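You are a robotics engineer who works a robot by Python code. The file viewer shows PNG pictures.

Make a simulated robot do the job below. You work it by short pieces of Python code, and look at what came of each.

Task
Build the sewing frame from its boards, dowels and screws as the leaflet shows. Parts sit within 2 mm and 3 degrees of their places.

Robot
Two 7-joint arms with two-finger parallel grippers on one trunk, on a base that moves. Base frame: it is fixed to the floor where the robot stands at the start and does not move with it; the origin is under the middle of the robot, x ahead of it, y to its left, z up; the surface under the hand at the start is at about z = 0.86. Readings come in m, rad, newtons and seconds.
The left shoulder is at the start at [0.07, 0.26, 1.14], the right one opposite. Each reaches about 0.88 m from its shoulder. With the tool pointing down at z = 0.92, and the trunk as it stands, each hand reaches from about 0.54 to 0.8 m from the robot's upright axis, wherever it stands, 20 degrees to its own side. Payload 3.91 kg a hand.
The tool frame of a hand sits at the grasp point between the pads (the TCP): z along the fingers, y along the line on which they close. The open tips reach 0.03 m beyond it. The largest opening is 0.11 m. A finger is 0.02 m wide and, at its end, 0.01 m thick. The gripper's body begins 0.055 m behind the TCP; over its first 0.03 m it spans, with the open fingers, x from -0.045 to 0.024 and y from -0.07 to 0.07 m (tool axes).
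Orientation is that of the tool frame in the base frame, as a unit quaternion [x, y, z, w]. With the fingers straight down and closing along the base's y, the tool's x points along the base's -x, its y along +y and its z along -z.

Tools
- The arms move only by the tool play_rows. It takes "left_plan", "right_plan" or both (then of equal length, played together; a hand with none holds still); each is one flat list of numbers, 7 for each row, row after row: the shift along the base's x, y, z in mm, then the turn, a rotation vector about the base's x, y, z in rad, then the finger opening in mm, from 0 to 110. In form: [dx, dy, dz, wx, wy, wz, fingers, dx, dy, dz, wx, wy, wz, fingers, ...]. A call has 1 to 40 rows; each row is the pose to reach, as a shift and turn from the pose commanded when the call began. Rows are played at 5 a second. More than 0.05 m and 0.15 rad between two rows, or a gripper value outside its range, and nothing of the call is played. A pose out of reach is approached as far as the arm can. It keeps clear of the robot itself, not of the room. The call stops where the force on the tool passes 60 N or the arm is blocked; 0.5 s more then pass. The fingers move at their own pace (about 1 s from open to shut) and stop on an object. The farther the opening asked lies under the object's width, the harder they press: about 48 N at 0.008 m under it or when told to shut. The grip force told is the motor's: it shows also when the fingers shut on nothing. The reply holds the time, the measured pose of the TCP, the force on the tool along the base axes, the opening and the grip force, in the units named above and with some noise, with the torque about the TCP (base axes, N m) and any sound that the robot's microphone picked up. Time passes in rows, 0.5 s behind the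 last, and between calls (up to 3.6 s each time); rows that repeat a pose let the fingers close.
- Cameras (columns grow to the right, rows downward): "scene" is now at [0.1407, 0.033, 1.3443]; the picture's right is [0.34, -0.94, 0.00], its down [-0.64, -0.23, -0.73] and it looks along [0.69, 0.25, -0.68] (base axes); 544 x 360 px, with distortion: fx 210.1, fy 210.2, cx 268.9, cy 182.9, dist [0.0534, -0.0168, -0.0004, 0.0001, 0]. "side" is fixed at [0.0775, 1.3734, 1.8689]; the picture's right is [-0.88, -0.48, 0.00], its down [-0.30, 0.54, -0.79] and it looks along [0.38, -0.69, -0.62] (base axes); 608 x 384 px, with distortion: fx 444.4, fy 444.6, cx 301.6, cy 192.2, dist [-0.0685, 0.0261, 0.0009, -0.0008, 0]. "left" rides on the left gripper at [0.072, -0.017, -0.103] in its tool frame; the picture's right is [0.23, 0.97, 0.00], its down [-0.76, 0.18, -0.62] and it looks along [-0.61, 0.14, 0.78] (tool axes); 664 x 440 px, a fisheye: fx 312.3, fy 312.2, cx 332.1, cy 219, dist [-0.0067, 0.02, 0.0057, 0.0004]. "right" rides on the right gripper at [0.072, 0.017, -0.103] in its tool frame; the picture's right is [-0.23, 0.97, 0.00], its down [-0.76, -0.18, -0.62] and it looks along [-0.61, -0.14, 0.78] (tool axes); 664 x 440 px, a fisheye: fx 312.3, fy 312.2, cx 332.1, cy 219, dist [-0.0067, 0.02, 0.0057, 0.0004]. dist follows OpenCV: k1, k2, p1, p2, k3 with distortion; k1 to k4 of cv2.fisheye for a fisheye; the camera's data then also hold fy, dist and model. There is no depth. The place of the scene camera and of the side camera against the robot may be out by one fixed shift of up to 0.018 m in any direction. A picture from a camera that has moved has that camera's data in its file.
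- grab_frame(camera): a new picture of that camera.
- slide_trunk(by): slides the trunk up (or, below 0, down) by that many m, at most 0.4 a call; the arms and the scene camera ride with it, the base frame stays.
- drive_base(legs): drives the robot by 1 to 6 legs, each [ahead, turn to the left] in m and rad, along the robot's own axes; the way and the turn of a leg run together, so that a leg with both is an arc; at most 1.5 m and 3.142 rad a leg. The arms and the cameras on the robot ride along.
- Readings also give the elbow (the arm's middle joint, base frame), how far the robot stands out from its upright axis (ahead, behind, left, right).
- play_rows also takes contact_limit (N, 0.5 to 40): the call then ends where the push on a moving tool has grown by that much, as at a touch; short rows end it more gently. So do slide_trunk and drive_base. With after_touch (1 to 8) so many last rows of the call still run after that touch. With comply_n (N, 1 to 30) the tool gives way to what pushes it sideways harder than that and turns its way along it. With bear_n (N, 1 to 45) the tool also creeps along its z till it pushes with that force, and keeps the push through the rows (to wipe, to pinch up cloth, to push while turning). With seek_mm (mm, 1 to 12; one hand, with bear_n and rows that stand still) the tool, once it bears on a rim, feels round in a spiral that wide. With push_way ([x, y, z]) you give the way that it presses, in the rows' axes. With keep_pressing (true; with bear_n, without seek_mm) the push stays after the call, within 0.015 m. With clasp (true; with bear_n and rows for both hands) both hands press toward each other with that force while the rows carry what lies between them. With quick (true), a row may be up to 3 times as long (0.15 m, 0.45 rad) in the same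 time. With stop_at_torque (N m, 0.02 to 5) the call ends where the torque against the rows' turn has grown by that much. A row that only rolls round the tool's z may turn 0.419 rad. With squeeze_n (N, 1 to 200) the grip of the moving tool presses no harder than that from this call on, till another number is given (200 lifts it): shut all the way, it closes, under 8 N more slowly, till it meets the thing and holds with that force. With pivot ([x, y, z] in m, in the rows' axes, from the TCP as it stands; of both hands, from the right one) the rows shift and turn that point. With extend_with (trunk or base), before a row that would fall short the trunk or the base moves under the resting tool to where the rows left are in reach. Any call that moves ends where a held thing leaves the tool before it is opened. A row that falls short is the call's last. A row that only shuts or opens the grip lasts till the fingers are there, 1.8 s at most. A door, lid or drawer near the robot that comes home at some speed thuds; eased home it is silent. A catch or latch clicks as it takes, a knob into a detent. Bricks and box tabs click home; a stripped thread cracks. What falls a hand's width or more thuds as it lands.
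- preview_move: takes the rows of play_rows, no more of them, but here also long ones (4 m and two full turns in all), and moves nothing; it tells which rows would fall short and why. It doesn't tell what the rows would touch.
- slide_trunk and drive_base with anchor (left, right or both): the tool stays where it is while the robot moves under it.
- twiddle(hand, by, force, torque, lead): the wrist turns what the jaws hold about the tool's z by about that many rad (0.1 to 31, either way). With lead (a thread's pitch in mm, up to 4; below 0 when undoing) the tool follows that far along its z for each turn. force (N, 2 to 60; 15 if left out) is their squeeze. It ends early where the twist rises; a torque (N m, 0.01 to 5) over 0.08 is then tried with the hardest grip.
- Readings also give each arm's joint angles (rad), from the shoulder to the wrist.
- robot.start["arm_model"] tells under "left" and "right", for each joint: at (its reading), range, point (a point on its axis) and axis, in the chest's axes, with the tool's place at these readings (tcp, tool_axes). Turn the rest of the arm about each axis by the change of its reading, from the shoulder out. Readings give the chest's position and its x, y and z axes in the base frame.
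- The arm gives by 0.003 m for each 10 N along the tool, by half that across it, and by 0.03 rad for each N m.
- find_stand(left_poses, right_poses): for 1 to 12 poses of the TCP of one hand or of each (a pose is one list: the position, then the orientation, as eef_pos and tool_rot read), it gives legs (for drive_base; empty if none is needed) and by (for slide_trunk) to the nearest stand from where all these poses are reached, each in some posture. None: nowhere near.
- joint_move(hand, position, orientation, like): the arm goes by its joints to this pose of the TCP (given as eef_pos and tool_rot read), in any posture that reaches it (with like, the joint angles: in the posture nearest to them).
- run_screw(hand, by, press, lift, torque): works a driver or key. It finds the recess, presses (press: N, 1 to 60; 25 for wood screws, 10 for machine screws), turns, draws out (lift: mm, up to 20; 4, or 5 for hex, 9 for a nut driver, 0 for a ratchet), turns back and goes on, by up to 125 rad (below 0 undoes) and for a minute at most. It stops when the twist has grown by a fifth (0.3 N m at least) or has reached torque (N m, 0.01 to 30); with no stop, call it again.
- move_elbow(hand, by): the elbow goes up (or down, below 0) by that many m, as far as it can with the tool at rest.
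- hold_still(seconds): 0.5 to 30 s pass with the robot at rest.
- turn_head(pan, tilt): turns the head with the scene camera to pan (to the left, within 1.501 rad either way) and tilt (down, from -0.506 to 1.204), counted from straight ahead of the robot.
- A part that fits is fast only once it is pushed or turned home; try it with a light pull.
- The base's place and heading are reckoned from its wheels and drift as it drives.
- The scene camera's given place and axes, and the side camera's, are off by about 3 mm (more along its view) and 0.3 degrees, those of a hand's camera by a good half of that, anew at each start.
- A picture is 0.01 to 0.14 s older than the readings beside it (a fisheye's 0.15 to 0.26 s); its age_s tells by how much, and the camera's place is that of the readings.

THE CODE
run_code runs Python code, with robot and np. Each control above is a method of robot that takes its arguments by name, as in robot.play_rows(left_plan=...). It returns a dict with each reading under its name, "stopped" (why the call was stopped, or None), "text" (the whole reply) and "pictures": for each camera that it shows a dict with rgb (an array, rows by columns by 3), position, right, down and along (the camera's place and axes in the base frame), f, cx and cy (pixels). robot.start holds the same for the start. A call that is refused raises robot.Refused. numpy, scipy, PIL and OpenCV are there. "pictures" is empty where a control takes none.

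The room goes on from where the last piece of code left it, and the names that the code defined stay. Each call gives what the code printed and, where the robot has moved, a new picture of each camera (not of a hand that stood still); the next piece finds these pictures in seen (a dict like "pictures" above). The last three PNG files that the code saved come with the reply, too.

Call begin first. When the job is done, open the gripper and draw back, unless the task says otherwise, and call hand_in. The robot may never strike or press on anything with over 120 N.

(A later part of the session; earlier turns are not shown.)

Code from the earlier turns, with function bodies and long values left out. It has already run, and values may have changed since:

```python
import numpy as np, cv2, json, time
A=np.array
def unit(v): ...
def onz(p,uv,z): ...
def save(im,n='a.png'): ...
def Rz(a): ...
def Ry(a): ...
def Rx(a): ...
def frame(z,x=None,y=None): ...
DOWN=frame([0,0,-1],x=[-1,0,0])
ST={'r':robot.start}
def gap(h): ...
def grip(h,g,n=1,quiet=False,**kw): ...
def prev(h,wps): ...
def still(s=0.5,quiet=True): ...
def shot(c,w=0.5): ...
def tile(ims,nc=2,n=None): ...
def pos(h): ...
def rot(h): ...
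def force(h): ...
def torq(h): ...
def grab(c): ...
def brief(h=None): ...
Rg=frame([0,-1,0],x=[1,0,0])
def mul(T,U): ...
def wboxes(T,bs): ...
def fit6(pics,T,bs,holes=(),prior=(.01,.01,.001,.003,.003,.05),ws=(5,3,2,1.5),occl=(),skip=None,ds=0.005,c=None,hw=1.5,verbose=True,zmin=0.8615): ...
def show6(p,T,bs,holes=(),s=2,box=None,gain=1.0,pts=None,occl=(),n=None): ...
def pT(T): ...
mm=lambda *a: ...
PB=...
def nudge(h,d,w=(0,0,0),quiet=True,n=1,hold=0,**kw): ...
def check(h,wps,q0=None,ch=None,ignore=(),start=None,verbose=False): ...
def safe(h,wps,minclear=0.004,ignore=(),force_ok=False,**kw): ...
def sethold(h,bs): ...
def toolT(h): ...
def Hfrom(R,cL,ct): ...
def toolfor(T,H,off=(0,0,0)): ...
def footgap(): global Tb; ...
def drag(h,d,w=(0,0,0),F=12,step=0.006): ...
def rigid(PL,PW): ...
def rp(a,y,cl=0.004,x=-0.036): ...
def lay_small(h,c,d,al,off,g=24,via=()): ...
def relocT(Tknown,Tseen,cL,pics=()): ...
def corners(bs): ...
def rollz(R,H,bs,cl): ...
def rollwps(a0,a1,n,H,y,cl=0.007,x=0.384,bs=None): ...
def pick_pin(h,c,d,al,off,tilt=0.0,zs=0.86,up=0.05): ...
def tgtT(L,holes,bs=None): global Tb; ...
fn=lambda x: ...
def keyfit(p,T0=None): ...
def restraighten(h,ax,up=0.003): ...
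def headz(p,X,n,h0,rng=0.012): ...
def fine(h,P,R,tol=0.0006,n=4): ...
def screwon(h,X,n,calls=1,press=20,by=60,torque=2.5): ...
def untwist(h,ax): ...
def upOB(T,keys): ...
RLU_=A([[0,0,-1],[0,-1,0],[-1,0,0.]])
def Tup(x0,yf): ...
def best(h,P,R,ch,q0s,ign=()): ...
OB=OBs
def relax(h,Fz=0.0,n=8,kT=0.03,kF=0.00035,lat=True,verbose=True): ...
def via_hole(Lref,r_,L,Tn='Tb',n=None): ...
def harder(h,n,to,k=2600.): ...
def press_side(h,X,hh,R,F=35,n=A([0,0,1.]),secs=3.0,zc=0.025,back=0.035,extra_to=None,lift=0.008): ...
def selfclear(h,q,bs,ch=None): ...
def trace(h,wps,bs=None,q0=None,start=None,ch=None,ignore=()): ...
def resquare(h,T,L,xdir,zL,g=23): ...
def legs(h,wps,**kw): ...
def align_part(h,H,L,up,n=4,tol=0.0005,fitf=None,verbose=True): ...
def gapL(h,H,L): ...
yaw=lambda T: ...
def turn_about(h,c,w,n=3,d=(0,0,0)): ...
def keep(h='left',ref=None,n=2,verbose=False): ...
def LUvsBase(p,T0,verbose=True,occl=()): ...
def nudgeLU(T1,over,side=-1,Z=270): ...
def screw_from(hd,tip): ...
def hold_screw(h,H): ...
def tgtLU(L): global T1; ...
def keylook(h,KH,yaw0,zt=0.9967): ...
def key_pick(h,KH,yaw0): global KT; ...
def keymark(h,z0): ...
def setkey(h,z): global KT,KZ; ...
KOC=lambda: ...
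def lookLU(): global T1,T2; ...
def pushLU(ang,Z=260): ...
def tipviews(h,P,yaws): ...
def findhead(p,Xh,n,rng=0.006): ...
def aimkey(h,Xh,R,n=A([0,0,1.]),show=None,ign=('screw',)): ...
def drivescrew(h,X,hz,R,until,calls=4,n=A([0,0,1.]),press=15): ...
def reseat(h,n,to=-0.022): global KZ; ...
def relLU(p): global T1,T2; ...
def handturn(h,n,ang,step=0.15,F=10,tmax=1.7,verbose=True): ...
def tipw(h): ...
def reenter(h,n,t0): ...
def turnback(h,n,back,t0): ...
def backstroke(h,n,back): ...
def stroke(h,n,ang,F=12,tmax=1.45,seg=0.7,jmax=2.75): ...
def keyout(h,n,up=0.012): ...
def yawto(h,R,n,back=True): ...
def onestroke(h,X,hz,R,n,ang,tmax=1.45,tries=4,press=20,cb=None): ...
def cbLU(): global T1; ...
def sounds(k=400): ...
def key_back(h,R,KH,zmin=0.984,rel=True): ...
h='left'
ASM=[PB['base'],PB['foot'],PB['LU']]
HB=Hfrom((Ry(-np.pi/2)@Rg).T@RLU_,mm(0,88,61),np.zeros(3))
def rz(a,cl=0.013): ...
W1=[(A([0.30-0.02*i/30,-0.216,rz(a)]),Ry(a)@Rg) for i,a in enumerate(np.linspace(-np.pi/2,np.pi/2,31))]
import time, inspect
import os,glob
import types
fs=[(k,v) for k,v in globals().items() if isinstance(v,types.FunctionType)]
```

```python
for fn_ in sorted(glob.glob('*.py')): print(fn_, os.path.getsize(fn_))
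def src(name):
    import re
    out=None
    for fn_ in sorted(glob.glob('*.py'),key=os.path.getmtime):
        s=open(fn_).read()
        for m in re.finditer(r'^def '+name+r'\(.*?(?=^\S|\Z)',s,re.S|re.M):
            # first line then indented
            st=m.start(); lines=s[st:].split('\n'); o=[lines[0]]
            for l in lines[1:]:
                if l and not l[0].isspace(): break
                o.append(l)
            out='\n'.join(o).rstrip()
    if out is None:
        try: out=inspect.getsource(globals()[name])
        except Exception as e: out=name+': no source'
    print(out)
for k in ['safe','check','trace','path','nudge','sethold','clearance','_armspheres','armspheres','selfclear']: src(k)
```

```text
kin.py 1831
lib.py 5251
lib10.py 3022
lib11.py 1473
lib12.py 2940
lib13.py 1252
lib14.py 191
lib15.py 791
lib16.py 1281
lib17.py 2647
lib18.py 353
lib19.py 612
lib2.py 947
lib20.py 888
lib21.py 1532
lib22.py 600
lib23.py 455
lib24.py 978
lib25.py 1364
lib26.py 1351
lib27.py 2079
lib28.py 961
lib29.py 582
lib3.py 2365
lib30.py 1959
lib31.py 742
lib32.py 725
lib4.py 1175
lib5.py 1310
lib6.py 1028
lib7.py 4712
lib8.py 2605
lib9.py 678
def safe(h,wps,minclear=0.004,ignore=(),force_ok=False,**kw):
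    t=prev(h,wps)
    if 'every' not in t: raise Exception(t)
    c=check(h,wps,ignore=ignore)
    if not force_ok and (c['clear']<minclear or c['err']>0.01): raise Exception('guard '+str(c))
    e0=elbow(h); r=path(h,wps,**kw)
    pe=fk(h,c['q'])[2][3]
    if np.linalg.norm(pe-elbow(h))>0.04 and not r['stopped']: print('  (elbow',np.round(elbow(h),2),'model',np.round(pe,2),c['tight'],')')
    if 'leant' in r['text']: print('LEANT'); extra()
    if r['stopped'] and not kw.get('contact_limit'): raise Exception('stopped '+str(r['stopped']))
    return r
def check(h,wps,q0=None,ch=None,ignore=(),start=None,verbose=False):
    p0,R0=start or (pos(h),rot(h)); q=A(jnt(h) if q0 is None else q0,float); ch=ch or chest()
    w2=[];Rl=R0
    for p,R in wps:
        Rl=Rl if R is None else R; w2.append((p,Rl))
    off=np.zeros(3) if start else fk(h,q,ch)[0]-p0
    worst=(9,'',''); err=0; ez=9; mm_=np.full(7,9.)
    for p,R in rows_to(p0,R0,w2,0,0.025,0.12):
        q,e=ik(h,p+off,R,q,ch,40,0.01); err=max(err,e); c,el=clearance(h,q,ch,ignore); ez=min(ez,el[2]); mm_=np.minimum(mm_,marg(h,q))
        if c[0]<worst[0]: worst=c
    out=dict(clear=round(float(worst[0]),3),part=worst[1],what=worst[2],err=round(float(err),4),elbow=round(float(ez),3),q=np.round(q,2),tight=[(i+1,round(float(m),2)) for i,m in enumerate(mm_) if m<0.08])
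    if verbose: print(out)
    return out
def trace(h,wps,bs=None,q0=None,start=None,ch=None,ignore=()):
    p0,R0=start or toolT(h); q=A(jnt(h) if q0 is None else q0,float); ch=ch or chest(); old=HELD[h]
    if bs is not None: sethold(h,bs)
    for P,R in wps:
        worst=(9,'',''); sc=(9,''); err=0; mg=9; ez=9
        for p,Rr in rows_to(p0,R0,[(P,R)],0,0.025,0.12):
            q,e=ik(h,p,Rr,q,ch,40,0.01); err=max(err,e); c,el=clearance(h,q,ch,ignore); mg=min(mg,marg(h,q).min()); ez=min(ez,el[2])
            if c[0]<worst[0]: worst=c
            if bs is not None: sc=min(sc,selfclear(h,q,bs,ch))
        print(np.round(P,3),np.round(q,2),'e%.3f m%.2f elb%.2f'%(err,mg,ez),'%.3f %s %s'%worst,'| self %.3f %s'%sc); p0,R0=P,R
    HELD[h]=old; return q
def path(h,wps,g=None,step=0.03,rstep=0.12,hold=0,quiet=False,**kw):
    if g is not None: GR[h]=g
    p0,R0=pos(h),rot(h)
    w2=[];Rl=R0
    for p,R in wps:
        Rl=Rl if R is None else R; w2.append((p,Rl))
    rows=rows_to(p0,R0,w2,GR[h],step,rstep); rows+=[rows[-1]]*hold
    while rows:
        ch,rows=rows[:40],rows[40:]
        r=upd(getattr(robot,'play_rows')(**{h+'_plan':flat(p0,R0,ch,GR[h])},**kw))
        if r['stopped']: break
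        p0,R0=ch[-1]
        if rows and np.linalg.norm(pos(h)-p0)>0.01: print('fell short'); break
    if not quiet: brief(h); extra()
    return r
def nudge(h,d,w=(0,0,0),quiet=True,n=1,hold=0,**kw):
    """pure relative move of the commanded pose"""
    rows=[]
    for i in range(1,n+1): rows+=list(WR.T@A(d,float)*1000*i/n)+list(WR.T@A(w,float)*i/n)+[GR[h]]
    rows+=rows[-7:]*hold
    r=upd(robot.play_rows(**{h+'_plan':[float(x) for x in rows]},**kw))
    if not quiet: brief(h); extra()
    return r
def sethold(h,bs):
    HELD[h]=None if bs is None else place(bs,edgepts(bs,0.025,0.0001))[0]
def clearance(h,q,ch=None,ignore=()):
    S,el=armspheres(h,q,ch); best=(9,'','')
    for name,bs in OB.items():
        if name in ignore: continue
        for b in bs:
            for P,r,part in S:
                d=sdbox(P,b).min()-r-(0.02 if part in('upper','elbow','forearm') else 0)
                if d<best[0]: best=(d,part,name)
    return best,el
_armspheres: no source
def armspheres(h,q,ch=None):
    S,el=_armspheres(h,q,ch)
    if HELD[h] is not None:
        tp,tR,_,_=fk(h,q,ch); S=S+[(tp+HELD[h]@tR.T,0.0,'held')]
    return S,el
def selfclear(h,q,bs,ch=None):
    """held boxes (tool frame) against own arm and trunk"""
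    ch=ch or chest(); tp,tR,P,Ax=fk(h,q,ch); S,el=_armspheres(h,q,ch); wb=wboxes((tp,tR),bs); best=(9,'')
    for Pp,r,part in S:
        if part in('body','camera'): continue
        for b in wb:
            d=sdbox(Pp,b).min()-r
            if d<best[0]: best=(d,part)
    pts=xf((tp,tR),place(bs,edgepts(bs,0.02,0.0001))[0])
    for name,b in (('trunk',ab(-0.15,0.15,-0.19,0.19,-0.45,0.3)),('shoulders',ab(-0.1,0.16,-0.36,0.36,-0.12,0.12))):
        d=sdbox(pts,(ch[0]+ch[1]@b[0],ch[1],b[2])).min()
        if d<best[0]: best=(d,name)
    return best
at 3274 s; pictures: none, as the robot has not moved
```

```python
heldb=wboxes(HB,ASM)
trace('left',W1[16::3]+[W1[-1]],heldb)
for k in ['put_down','pick_flat','locate','fit6','show6','relocT','applyW','pick_small','pickpose','lay_small','pickR','insR','alignR','inhand_pin','push_in','press_side','measure_dowel','release_back','dowel_top','tgtT','via_hole','servo']: src(k)
```

```text
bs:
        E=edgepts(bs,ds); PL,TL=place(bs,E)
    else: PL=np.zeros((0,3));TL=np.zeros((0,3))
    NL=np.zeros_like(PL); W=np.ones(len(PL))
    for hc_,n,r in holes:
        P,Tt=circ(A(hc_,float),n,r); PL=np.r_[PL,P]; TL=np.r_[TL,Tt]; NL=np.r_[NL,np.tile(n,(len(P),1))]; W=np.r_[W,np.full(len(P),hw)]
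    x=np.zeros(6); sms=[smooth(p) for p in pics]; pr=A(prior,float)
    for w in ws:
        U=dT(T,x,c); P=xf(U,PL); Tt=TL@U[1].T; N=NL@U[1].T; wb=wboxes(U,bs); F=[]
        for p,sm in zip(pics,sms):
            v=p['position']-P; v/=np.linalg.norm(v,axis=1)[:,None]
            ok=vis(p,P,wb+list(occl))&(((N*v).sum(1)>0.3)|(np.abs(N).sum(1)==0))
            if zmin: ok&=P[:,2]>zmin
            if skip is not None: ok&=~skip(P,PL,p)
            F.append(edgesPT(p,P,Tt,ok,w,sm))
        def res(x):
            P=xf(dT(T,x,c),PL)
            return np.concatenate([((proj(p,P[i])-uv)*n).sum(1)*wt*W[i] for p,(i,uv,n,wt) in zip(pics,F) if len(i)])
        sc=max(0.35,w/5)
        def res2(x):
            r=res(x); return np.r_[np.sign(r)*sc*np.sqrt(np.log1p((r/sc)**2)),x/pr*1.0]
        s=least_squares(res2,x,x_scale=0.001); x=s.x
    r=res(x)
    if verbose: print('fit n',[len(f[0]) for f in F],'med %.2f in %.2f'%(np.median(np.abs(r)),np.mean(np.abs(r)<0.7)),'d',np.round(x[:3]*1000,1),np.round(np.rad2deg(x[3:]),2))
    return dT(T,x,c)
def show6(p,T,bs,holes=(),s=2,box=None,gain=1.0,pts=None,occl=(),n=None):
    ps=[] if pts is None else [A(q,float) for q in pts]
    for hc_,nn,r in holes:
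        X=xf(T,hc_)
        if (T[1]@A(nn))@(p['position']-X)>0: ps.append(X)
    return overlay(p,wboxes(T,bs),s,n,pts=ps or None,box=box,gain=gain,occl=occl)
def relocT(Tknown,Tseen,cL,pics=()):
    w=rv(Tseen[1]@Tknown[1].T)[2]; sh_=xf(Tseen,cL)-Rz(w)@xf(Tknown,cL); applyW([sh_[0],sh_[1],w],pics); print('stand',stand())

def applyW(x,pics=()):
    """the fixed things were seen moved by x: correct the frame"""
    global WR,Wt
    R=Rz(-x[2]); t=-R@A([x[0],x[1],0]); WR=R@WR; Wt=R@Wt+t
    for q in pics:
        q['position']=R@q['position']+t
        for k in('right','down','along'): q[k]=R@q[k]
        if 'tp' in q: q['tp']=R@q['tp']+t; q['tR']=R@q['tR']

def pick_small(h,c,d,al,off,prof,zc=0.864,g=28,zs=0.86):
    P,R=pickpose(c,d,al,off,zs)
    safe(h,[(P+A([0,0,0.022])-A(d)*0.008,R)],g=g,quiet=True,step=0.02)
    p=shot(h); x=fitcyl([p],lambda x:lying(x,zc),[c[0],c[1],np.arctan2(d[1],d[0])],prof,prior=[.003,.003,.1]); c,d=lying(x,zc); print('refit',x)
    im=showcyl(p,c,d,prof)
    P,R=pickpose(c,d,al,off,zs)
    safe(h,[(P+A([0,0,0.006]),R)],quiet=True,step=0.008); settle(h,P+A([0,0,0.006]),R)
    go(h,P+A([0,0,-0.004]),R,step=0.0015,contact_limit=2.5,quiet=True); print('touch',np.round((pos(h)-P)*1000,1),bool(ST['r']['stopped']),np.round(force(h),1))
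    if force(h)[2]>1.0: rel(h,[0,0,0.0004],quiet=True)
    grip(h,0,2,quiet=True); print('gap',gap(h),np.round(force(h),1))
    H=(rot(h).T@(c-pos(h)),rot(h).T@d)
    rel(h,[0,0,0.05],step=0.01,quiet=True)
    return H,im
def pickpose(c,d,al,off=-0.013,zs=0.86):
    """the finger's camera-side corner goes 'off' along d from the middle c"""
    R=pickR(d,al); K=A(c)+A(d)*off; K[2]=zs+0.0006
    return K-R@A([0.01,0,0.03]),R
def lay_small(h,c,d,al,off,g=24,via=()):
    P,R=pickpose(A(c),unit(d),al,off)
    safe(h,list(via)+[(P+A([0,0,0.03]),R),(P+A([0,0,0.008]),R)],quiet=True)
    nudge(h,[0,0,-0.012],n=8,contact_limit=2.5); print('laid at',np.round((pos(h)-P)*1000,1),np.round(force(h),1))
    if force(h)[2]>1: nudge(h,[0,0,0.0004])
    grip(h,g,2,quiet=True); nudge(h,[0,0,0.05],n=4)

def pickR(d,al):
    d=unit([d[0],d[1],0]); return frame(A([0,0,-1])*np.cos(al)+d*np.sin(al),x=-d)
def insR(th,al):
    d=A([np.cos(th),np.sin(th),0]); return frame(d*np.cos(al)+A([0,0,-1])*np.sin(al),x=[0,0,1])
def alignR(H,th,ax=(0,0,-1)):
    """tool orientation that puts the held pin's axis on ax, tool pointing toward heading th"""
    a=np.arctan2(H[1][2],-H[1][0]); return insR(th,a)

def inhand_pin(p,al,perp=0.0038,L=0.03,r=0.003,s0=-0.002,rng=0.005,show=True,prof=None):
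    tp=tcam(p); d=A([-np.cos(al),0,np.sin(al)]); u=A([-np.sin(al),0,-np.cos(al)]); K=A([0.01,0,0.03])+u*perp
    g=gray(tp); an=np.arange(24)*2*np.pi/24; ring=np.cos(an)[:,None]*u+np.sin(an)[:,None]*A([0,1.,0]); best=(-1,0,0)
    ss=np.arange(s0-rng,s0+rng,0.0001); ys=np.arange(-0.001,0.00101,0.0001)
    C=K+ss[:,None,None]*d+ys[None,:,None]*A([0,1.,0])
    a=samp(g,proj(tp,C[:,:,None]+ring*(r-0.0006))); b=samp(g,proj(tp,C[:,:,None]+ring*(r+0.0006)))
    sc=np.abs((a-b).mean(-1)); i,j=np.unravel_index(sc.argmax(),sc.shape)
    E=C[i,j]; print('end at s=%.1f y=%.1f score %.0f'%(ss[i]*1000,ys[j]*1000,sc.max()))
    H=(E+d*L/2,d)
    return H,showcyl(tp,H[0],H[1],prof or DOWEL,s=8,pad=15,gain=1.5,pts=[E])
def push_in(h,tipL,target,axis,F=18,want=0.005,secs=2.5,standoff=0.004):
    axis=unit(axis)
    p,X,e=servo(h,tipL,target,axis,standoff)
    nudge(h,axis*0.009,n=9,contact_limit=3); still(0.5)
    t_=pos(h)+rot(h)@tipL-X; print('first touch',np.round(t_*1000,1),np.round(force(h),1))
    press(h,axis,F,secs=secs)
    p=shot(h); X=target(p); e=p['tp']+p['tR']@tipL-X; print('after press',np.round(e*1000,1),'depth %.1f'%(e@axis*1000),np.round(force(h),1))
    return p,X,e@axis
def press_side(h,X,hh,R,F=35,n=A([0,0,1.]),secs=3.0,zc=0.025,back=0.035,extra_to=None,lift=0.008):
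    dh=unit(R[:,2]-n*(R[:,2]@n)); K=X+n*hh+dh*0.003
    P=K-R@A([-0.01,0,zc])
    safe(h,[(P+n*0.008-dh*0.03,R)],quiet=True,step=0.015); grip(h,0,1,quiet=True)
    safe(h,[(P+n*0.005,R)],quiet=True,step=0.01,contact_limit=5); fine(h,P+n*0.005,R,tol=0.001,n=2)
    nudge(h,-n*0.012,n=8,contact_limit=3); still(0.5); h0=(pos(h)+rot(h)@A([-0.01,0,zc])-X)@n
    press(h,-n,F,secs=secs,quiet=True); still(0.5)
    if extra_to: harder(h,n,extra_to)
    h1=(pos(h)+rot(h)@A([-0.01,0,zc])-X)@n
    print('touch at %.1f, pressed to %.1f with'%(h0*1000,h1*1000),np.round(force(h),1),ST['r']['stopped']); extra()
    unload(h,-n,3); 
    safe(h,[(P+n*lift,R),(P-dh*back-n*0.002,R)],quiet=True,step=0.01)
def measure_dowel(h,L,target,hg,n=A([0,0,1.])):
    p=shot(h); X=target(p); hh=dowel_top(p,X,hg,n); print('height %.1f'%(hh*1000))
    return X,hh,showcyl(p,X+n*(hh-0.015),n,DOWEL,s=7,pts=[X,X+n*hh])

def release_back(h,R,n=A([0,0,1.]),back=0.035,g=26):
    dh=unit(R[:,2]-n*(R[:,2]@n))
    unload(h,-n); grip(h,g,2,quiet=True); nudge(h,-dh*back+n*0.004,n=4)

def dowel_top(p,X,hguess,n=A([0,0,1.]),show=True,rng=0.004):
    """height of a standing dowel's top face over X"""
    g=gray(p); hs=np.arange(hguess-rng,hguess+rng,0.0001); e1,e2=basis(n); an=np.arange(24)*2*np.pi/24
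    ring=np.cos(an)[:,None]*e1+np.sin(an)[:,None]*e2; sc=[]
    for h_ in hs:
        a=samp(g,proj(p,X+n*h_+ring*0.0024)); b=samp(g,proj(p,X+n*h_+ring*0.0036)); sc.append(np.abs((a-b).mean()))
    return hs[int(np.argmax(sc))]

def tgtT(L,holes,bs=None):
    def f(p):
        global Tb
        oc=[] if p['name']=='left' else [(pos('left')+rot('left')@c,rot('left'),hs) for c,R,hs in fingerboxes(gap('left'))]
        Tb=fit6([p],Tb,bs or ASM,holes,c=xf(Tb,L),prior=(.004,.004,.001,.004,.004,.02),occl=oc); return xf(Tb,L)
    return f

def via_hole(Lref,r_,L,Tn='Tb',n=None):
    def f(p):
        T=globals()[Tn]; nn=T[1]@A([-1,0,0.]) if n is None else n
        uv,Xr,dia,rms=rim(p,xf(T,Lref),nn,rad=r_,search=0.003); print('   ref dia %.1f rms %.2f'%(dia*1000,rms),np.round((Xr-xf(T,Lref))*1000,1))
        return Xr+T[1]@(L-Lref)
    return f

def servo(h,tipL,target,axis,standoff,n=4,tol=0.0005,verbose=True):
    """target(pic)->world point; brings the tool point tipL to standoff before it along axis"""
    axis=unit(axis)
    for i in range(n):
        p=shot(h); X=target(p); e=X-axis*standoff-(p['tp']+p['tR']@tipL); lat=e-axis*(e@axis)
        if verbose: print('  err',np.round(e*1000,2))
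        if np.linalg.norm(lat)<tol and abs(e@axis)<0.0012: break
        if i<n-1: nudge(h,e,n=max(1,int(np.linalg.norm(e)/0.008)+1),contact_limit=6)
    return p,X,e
at 3274 s; pictures: none, as the robot has not moved
```

```python
trace('left',W1[16::3]+[W1[-1]],heldb)
for k in ['put_down','pick_flat','locate','shot','top','drive','legs_to','trunk','homepose','look','press','harder','unload']: src(k)
```

```text
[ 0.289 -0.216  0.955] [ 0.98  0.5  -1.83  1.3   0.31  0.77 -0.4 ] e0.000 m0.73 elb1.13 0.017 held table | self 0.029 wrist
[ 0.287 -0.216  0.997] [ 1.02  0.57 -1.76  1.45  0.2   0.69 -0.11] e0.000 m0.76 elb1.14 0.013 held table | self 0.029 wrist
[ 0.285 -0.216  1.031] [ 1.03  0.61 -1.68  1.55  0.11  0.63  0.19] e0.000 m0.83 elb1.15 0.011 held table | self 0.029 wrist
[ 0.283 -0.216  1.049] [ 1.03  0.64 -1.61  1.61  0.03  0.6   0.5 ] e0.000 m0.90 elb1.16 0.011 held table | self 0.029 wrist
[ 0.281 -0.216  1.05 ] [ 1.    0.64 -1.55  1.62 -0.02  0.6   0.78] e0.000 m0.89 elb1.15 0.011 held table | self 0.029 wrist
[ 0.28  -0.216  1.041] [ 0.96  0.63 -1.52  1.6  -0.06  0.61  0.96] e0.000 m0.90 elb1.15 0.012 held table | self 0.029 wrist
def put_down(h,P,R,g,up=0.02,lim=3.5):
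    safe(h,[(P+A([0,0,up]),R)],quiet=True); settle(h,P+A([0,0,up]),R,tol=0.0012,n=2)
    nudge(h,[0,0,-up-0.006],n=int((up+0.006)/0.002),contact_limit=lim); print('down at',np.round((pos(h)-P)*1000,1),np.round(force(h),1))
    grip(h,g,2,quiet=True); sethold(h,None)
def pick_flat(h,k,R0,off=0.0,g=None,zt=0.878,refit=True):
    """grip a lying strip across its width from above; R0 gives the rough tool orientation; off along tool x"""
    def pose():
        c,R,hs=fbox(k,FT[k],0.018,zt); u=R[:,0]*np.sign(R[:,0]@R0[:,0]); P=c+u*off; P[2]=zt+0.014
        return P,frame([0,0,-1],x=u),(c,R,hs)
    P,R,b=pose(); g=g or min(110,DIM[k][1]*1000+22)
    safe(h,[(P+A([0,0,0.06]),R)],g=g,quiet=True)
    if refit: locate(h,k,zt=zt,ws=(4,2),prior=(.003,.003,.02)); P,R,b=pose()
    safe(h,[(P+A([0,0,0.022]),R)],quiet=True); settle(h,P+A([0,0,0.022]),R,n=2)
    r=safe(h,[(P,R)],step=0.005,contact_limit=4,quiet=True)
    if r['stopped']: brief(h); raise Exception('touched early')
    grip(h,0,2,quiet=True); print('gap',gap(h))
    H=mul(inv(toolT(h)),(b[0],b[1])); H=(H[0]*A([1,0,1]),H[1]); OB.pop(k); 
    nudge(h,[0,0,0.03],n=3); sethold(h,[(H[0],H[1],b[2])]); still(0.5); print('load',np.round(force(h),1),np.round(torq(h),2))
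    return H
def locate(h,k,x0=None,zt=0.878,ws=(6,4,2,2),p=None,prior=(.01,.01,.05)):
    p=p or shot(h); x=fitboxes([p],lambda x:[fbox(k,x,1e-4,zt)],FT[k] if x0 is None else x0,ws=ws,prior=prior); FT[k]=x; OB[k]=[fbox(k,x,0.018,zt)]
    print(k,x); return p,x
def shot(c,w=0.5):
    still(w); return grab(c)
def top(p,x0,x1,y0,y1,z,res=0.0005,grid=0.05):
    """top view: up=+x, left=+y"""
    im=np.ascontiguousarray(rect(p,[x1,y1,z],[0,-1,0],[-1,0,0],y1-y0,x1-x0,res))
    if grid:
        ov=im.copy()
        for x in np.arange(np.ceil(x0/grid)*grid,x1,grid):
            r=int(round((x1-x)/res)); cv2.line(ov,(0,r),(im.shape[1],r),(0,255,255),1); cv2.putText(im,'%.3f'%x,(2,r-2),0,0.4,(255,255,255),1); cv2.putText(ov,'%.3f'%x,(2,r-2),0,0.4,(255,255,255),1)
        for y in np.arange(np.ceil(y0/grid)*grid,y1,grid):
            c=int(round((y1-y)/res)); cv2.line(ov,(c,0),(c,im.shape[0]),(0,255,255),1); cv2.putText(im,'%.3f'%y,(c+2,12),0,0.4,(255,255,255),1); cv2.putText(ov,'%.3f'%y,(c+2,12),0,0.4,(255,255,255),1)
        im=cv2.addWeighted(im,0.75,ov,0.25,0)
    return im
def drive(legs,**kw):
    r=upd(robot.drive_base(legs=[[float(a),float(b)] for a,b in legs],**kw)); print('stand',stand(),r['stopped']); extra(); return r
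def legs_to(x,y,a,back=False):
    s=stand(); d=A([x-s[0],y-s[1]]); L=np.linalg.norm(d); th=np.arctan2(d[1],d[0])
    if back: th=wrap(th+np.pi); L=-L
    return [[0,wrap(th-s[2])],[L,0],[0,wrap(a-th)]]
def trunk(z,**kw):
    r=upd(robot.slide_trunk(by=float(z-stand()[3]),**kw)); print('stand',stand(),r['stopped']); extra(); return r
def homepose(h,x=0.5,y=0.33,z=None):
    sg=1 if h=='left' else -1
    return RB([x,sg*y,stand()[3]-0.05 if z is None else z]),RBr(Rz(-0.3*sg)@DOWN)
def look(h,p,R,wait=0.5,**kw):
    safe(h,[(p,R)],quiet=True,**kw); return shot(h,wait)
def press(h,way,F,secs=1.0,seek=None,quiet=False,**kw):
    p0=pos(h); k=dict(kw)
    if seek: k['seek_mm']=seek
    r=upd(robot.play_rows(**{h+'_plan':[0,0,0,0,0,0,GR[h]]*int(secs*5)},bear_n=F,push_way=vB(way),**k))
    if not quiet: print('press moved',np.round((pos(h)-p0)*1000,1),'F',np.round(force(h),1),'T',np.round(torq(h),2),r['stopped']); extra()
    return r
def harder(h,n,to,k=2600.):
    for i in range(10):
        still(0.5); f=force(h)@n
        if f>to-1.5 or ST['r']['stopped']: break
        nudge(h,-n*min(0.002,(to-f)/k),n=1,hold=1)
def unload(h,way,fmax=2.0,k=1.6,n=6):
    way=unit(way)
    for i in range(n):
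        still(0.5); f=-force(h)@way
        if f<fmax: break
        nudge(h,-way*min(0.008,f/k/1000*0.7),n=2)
at 3274 s; pictures: none, as the robot has not moved
```

```python
r=safe('left',W1[16:],rstep=0.06,step=0.012)
still(0.5); brief('left'); print(torq('left'))
T=mul(toolT('left'),HB); pT(T)
p=grab('scene'); ps=grab('side')
save(tile([show6(p,T,ASM,s=2,box=(0,0,544,360)),show6(ps,T,ASM,s=2,box=(0,0,608,384))],1),'a.png')
```

```text
left p [ 0.2802 -0.2155  1.0396] z [ 0.001 -1.     0.002] x [ 0.002 -0.002 -1.   ] gap 0.018 48.1 F [  0.6  -0.2 -13.2] T [ 0.46  0.46 -0.01] j [ 0.96  0.63 -1.52  1.6  -0.05  0.61  0.96]
left p [ 0.2797 -0.2154  1.0396] z [ 0.006 -1.    -0.003] x [-0.005  0.003 -1.   ] gap 0.018 48.4 F [ -0.2  -0.3 -14.4] T [0.53 0.42 0.02] j [ 0.96  0.64 -1.52  1.6  -0.06  0.6   0.97]
[0.5272 0.4163 0.02  ]
at 3282 s; pictures: scene, left, side, a.png
```

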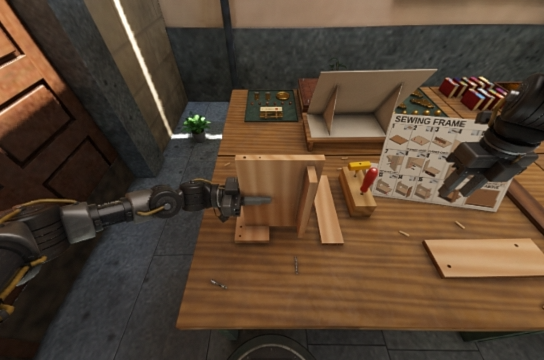

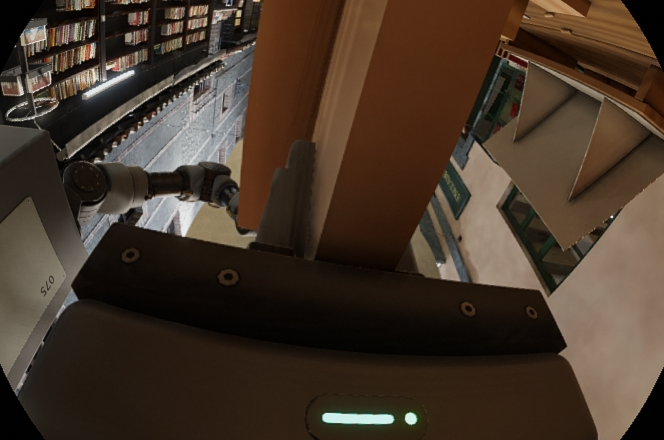

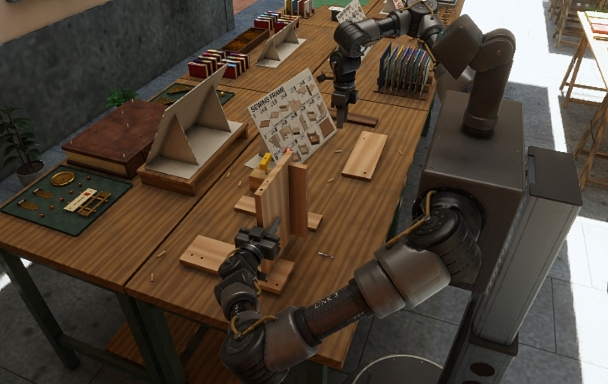

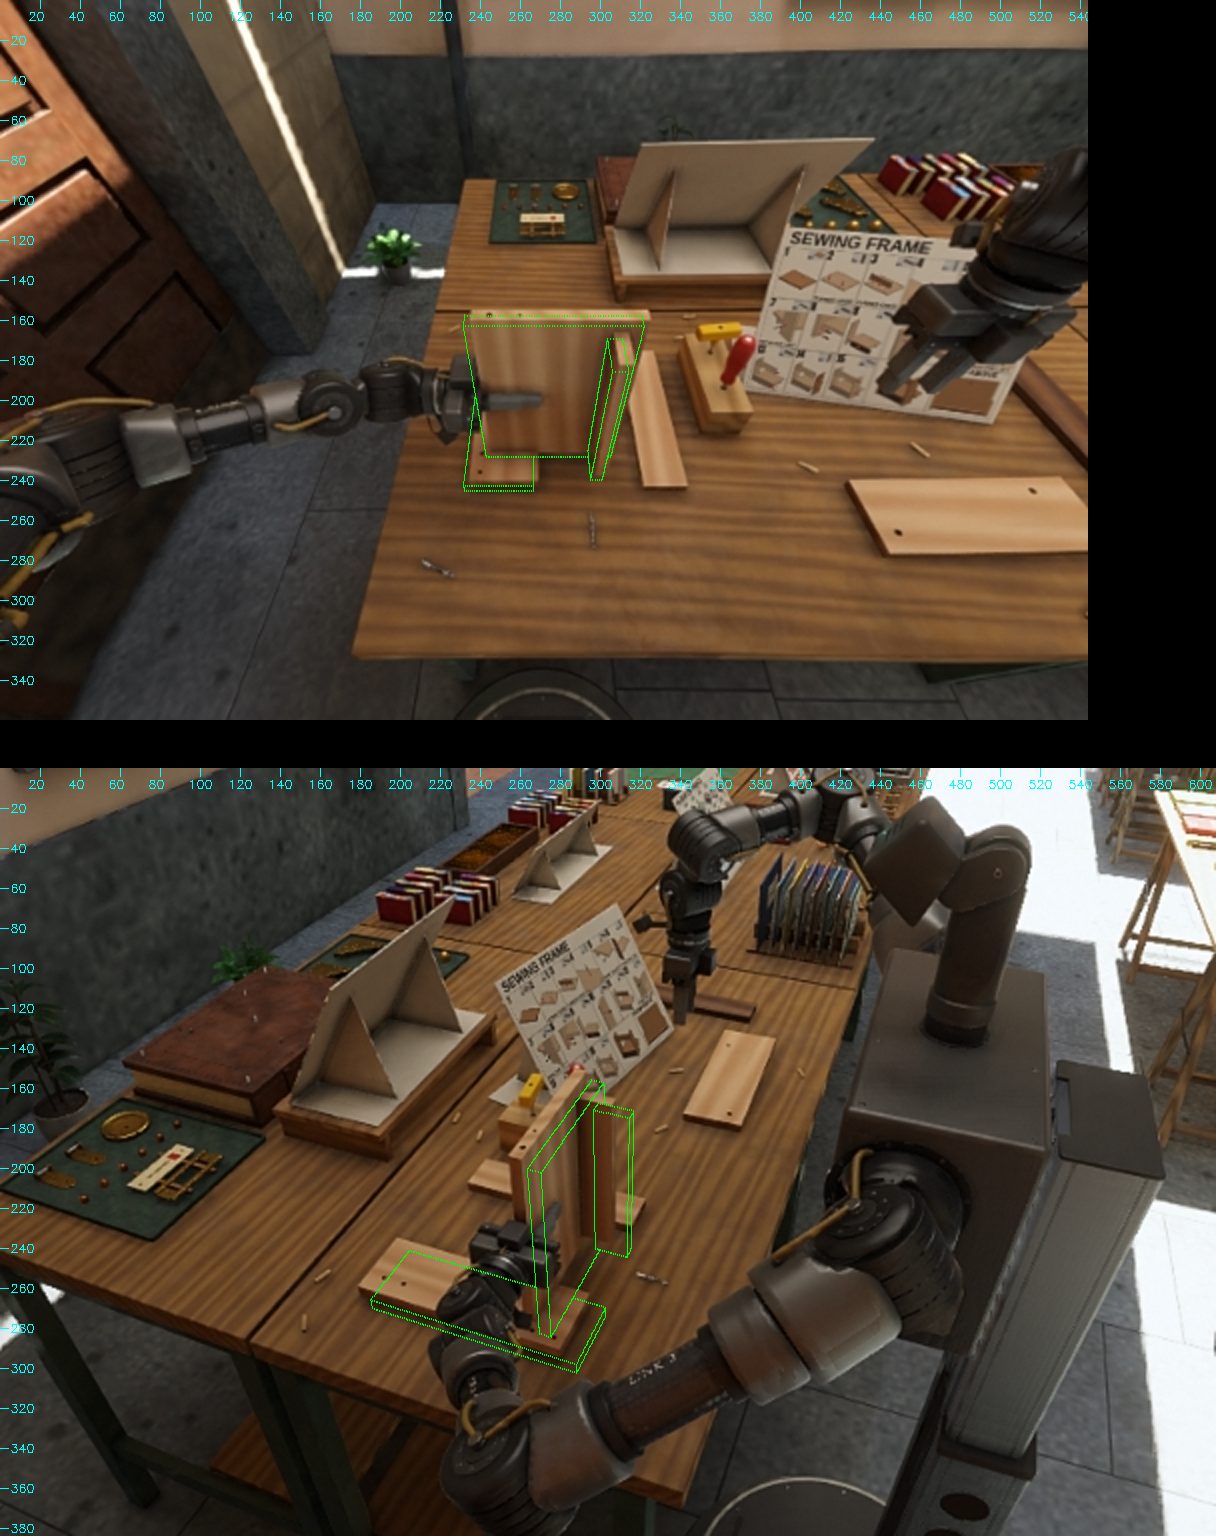

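```python
nudge('left',[0,0,0.012],n=3)
T=mul(toolT('left'),HB); upOB(T,['base','foot','LU'])
brief('right')
print(src('viewpose'))
P=A([0.13,-0.58,1.10]); R=frame(unit([0.45,0.5,-0.74]),x=[-0.6,-0.6,-0.7])
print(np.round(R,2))
print(prev('right',[(P,R)])); print(check('right',[(P,R)]))
R2=frame(unit([0.45,0.5,-0.74]),x=[0.6,0.6,0.7])
print(prev('right',[(P,R2)])); print(check('right',[(P,R2)]))
```

```text
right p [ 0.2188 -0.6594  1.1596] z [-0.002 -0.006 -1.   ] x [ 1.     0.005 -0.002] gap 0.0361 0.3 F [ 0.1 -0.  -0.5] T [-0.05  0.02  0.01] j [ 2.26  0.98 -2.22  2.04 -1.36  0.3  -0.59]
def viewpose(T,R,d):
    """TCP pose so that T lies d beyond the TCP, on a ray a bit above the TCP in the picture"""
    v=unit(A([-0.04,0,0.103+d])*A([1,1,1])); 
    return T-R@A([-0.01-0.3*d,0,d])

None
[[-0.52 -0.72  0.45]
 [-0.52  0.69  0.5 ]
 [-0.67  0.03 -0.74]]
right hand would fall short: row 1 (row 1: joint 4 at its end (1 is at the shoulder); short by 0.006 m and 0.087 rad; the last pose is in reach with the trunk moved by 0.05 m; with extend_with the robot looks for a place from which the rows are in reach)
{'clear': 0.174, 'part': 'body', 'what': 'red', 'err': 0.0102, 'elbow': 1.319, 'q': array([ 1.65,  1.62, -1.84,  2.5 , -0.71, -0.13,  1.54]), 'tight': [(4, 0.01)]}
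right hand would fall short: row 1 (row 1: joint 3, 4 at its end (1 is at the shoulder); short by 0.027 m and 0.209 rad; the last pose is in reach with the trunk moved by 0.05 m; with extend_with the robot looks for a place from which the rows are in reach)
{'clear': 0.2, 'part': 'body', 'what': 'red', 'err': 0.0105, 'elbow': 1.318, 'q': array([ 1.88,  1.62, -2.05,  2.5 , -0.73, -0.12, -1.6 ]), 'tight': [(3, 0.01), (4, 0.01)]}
at 3283 s; pictures: scene, left, side
```

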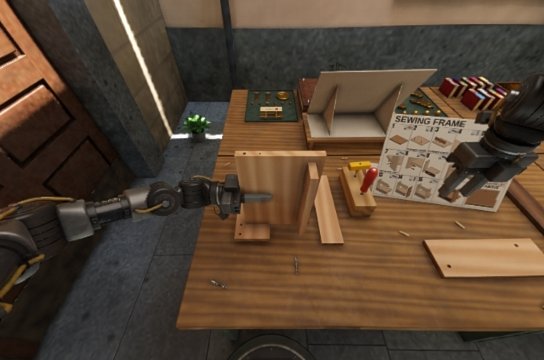

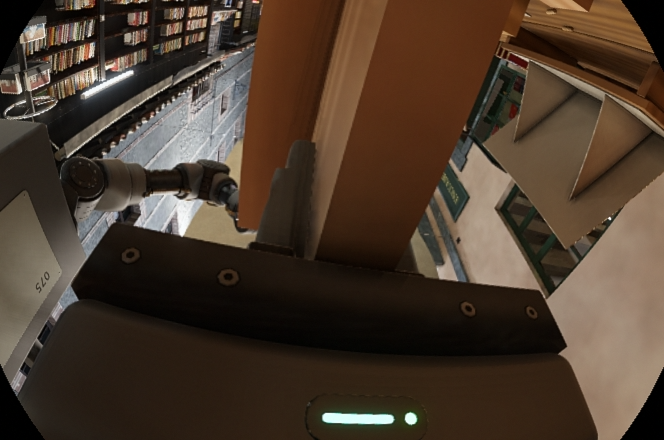

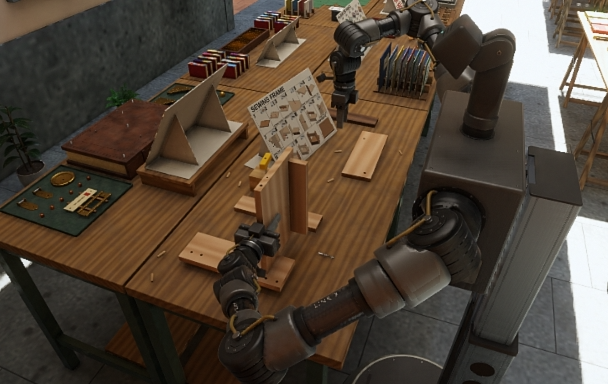

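```python
P=A([0.17,-0.56,1.05]); R=Rx(0.5)@Rz(np.pi-0.0)@DOWN
print(prev('right',[(P,R)])); print(check('right',[(P,R)]))
R=Rx(0.6)@Rz(np.pi+0.7)@DOWN; print(np.round(R,2))
print(prev('right',[(P,R)])); print(check('right',[(P,R)]))
p=grab('scene')
T=mul(toolT('left'),HB)
T2=fit6([p],T,ASM,c=pos('left'),prior=(.01,.01,.01,.05,.02,.05),ws=(4,3,2,1.5))
save(show6(p,T2,ASM,s=5,box=(215,135,350,260)),'a.png')
```

```text
every row is in reach
{'clear': 0.112, 'part': 'camera', 'what': 'red', 'err': 0.0, 'elbow': 1.365, 'q': array([ 1.89,  1.17, -2.19,  2.19, -0.82,  0.19, -0.57]), 'tight': []}
[[ 0.76  0.64  0.  ]
 [ 0.53 -0.63  0.56]
 [ 0.36 -0.43 -0.83]]
every row is in reach
{'clear': 0.124, 'part': 'camera', 'what': 'red', 'err': 0.0, 'elbow': 1.359, 'q': array([ 1.88,  1.21, -2.22,  2.16, -0.74,  0.27, -1.33]), 'tight': []}
fit n [492] med 0.14 in 0.85 d [ 3.8 -7.7  1.4] [-0.29 -0.06  0.15]
at 3283 s; pictures: scene, side, a.png
```

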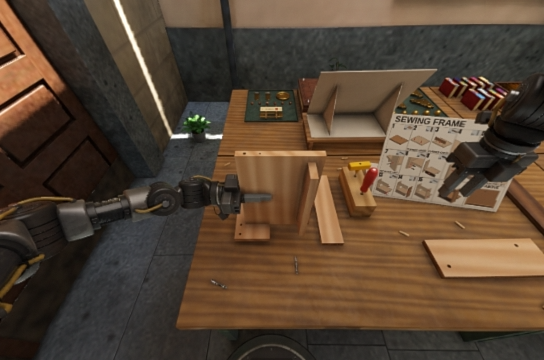

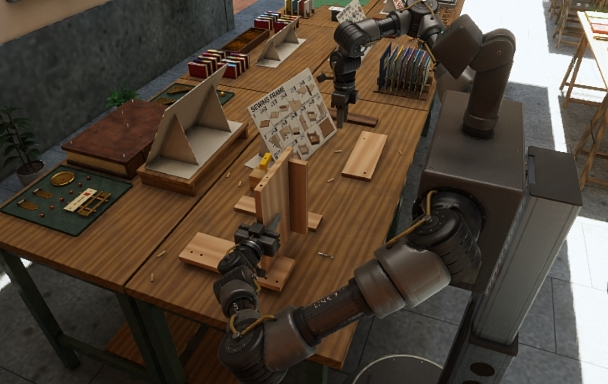

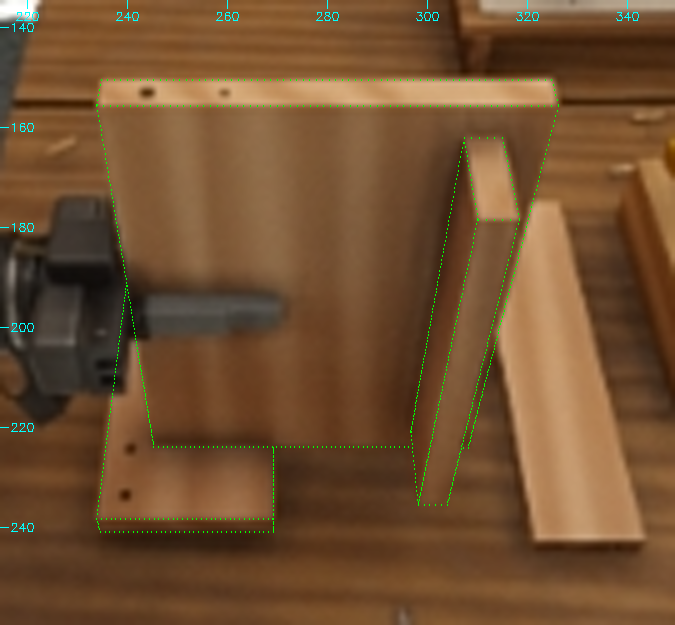

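```python
Rl=W1[-1][1]
P=A([0.280,-0.316,1.052])
safe('left',[(P,Rl)],step=0.012,ignore=('base','foot','LU'))
fine('left',P,Rl)
safe('left',[(A([0.280,-0.316,1.034]),Rl)],step=0.004,ignore=('base','foot','LU'),contact_limit=4,minclear=0.002)
r=nudge('left',[0,0,-0.012],n=10,contact_limit=6); still(0.5); brief('left'); print(r['stopped'])
```

```text
left p [ 0.2783 -0.3154  1.0504] z [ 0.001 -1.     0.   ] x [ 0.  0. -1.] gap 0.018 48.6 F [ -0.2   0.1 -14.4] T [0.47 0.43 0.01] j [ 0.98  0.43 -1.53  1.55 -0.04  0.45  0.97]
left p [ 0.2805 -0.3153  1.0339] z [ 0.001 -1.     0.   ] x [ 0.  0. -1.] gap 0.018 48.1 F [ -0.2  -0.1 -15.4] T [0.48 0.43 0.02] j [ 0.96  0.41 -1.53  1.51 -0.04  0.48  0.95]
left p [ 0.2803 -0.3161  1.0303] z [ 0.004 -1.     0.001] x [ 0.001 -0.001 -1.   ] gap 0.018 47.8 F [ 0.3  0.3 -9.3] T [0.13 0.41 0.11] j [ 0.95  0.41 -1.53  1.5  -0.04  0.49  0.94]
stopped in row 6 (left hand): the force on the tool changed by as much as was asked; the commanded pose now lies on the row's line, as far along as the tool got
at 3291 s; pictures: scene, left, side
```

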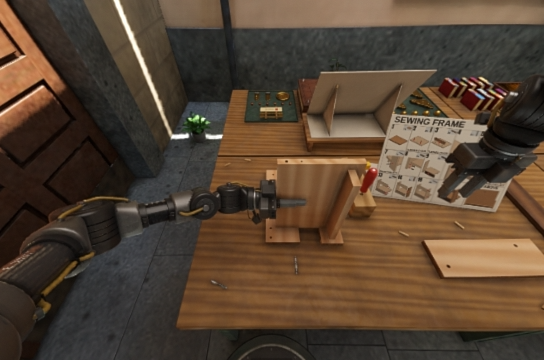

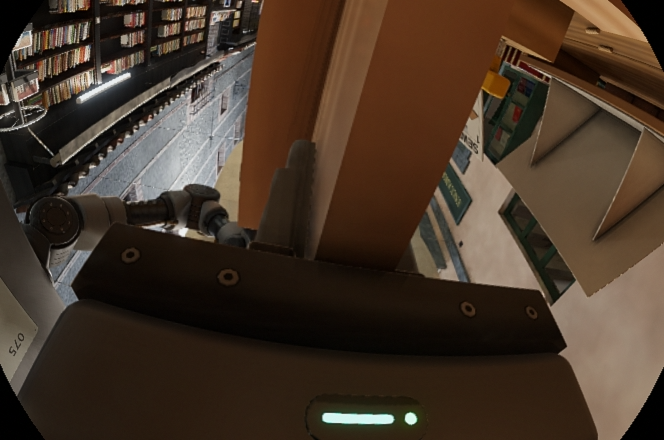

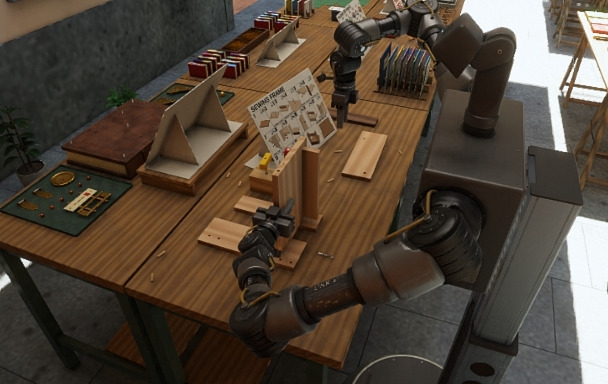

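```python
for i in range(6):
    still(0.5); fz=force('left')[2]; print(np.round(pos('left'),4),np.round(force('left'),1),np.round(torq('left'),2))
    if fz>-2: break
    nudge('left',[0,0,max(-0.0012,fz/5000)])
T=mul(toolT('left'),HB); pT(T)
grip('left',40,2); sethold('left',None)
Tb=T; upOB(Tb,['base','foot','LU'])
safe('left',[(pos('left')+A([0,0.12,0.0]),Rl)],step=0.015,ignore=('base',))
p=shot('left')
save(show6(p,Tb,ASM,s=2,box=(0,0,664,440)),'a.png')
```

```text
[ 0.2804 -0.3162  1.0303] [ 0.6  0.5 -9.4] [ 0.17  0.44 -0.01]
[ 0.2804 -0.3161  1.0303] [ 0.7 -1.2 -4.1] [ 0.42  0.46 -0.02]
[ 0.2803 -0.3161  1.0303] [ 1.5 -1.4 -1.2] [ 0.42  0.43 -0.02]
left p [ 0.2788 -0.3157  1.0287] z [ 0.003 -1.     0.002] x [-0.    -0.002 -1.   ] gap 0.0399 0.0 F [ 0.1  0.4 -0.9] T [0.04 0.   0.05] j [ 0.95  0.41 -1.53  1.49 -0.04  0.5   0.94]
left p [ 0.2793 -0.1939  1.0286] z [ 0.002 -1.     0.005] x [-0.001 -0.005 -1.   ] gap 0.0399 0.0 F [-0.   0.5 -0.1] T [-0.05 -0.    0.03] j [ 0.95  0.66 -1.54  1.56 -0.03  0.67  0.95]
at 3298 s; pictures: scene, left, side, a.png
```

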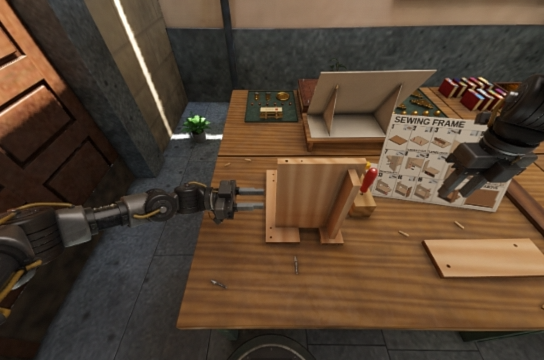

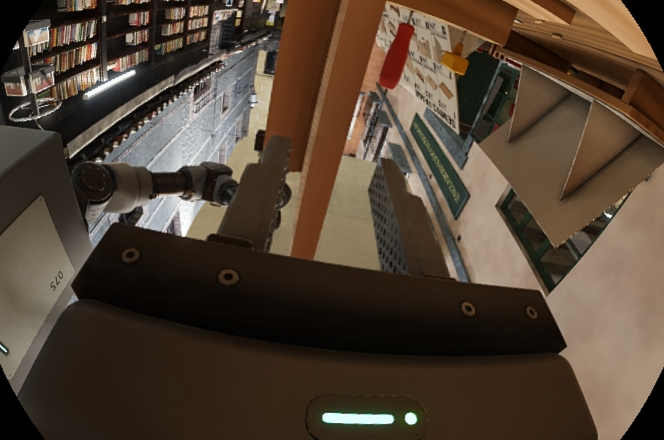

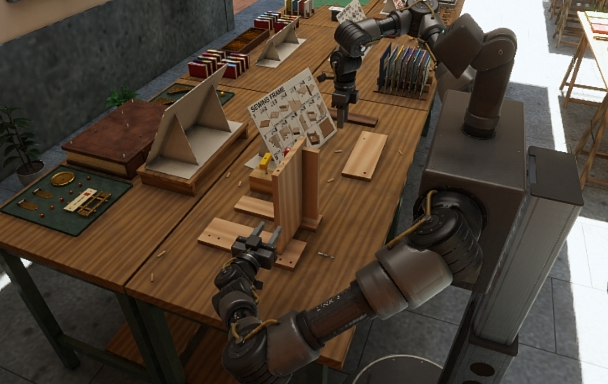

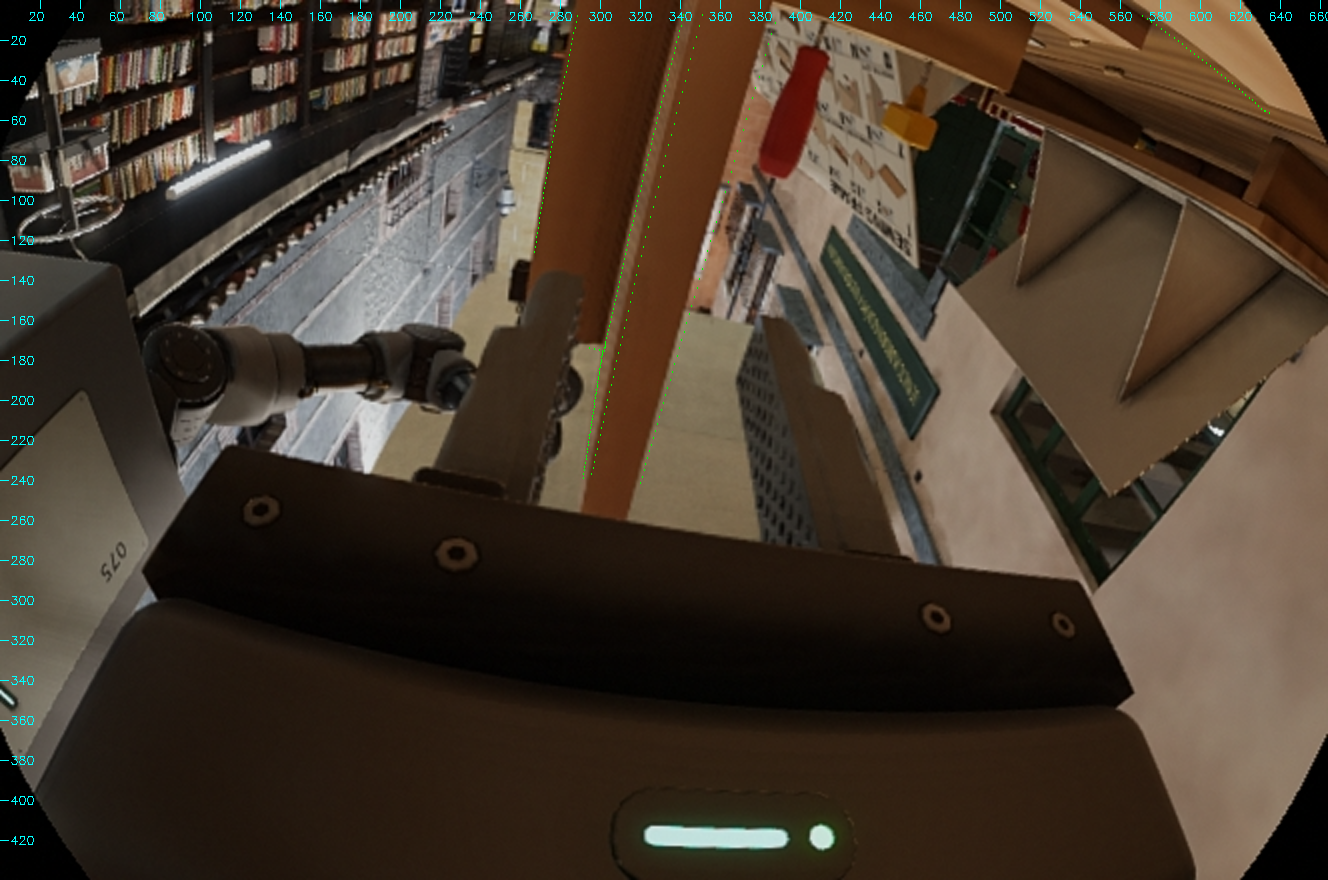

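```python
p=grab('scene')
for uv in [(226,165),(247,160),(345,157),(340,171)]:
    print(uv,np.round(onz(p,uv,0.863),3))
for uv in [(40,355),(100,260),(140,200),(172,137),(196,138)]: print('floor',uv,np.round(onz(p,uv,0.0),2))
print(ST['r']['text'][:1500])
src('best'); src('iks'); src('CH'); src('frame'); src('lying'); src('yawpath')
```

```text
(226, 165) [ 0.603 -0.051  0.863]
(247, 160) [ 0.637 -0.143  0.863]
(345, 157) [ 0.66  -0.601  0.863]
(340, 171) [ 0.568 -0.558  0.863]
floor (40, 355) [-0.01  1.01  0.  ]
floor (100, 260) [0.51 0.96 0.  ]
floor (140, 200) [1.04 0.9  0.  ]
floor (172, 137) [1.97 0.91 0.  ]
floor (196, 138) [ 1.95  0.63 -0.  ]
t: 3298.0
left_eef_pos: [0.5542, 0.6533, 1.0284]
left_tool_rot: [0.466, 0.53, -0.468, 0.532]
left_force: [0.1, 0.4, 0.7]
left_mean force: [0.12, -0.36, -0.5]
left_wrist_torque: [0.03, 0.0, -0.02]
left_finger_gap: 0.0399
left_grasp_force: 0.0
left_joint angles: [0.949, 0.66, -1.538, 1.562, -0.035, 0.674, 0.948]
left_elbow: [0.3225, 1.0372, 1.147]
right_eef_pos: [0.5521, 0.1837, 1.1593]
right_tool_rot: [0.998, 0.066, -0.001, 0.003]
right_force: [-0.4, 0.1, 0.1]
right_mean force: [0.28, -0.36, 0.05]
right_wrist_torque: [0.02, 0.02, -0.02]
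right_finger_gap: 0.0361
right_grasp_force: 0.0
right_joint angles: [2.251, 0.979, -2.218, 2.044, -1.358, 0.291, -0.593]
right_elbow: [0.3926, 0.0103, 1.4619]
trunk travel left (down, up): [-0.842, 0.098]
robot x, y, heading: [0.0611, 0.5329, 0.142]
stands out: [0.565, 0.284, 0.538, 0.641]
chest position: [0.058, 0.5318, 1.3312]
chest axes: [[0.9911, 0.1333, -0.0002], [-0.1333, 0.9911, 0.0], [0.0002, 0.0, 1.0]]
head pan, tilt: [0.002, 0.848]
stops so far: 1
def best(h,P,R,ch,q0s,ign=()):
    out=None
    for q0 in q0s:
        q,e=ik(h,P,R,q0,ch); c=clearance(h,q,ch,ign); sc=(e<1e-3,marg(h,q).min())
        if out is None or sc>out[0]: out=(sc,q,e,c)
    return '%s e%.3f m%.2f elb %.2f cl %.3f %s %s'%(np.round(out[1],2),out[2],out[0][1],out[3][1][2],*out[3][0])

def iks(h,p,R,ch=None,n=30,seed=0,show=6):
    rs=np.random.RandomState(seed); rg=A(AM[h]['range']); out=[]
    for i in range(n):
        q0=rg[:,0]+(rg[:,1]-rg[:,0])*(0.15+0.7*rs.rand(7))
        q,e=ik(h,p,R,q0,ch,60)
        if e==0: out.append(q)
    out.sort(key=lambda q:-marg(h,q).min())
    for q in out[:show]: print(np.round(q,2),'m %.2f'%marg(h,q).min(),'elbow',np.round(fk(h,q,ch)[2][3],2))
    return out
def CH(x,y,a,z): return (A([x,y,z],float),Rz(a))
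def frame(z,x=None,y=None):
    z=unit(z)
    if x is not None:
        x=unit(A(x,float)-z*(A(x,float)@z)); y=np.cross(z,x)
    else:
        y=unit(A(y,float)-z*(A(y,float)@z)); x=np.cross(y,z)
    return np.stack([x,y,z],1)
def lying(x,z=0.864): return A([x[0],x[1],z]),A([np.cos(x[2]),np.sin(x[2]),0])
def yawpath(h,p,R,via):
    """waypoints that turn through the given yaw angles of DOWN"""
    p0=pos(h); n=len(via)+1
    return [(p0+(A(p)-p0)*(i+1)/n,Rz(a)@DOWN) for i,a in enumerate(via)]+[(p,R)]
at 3298 s; pictures: none, as the robot has not moved
```

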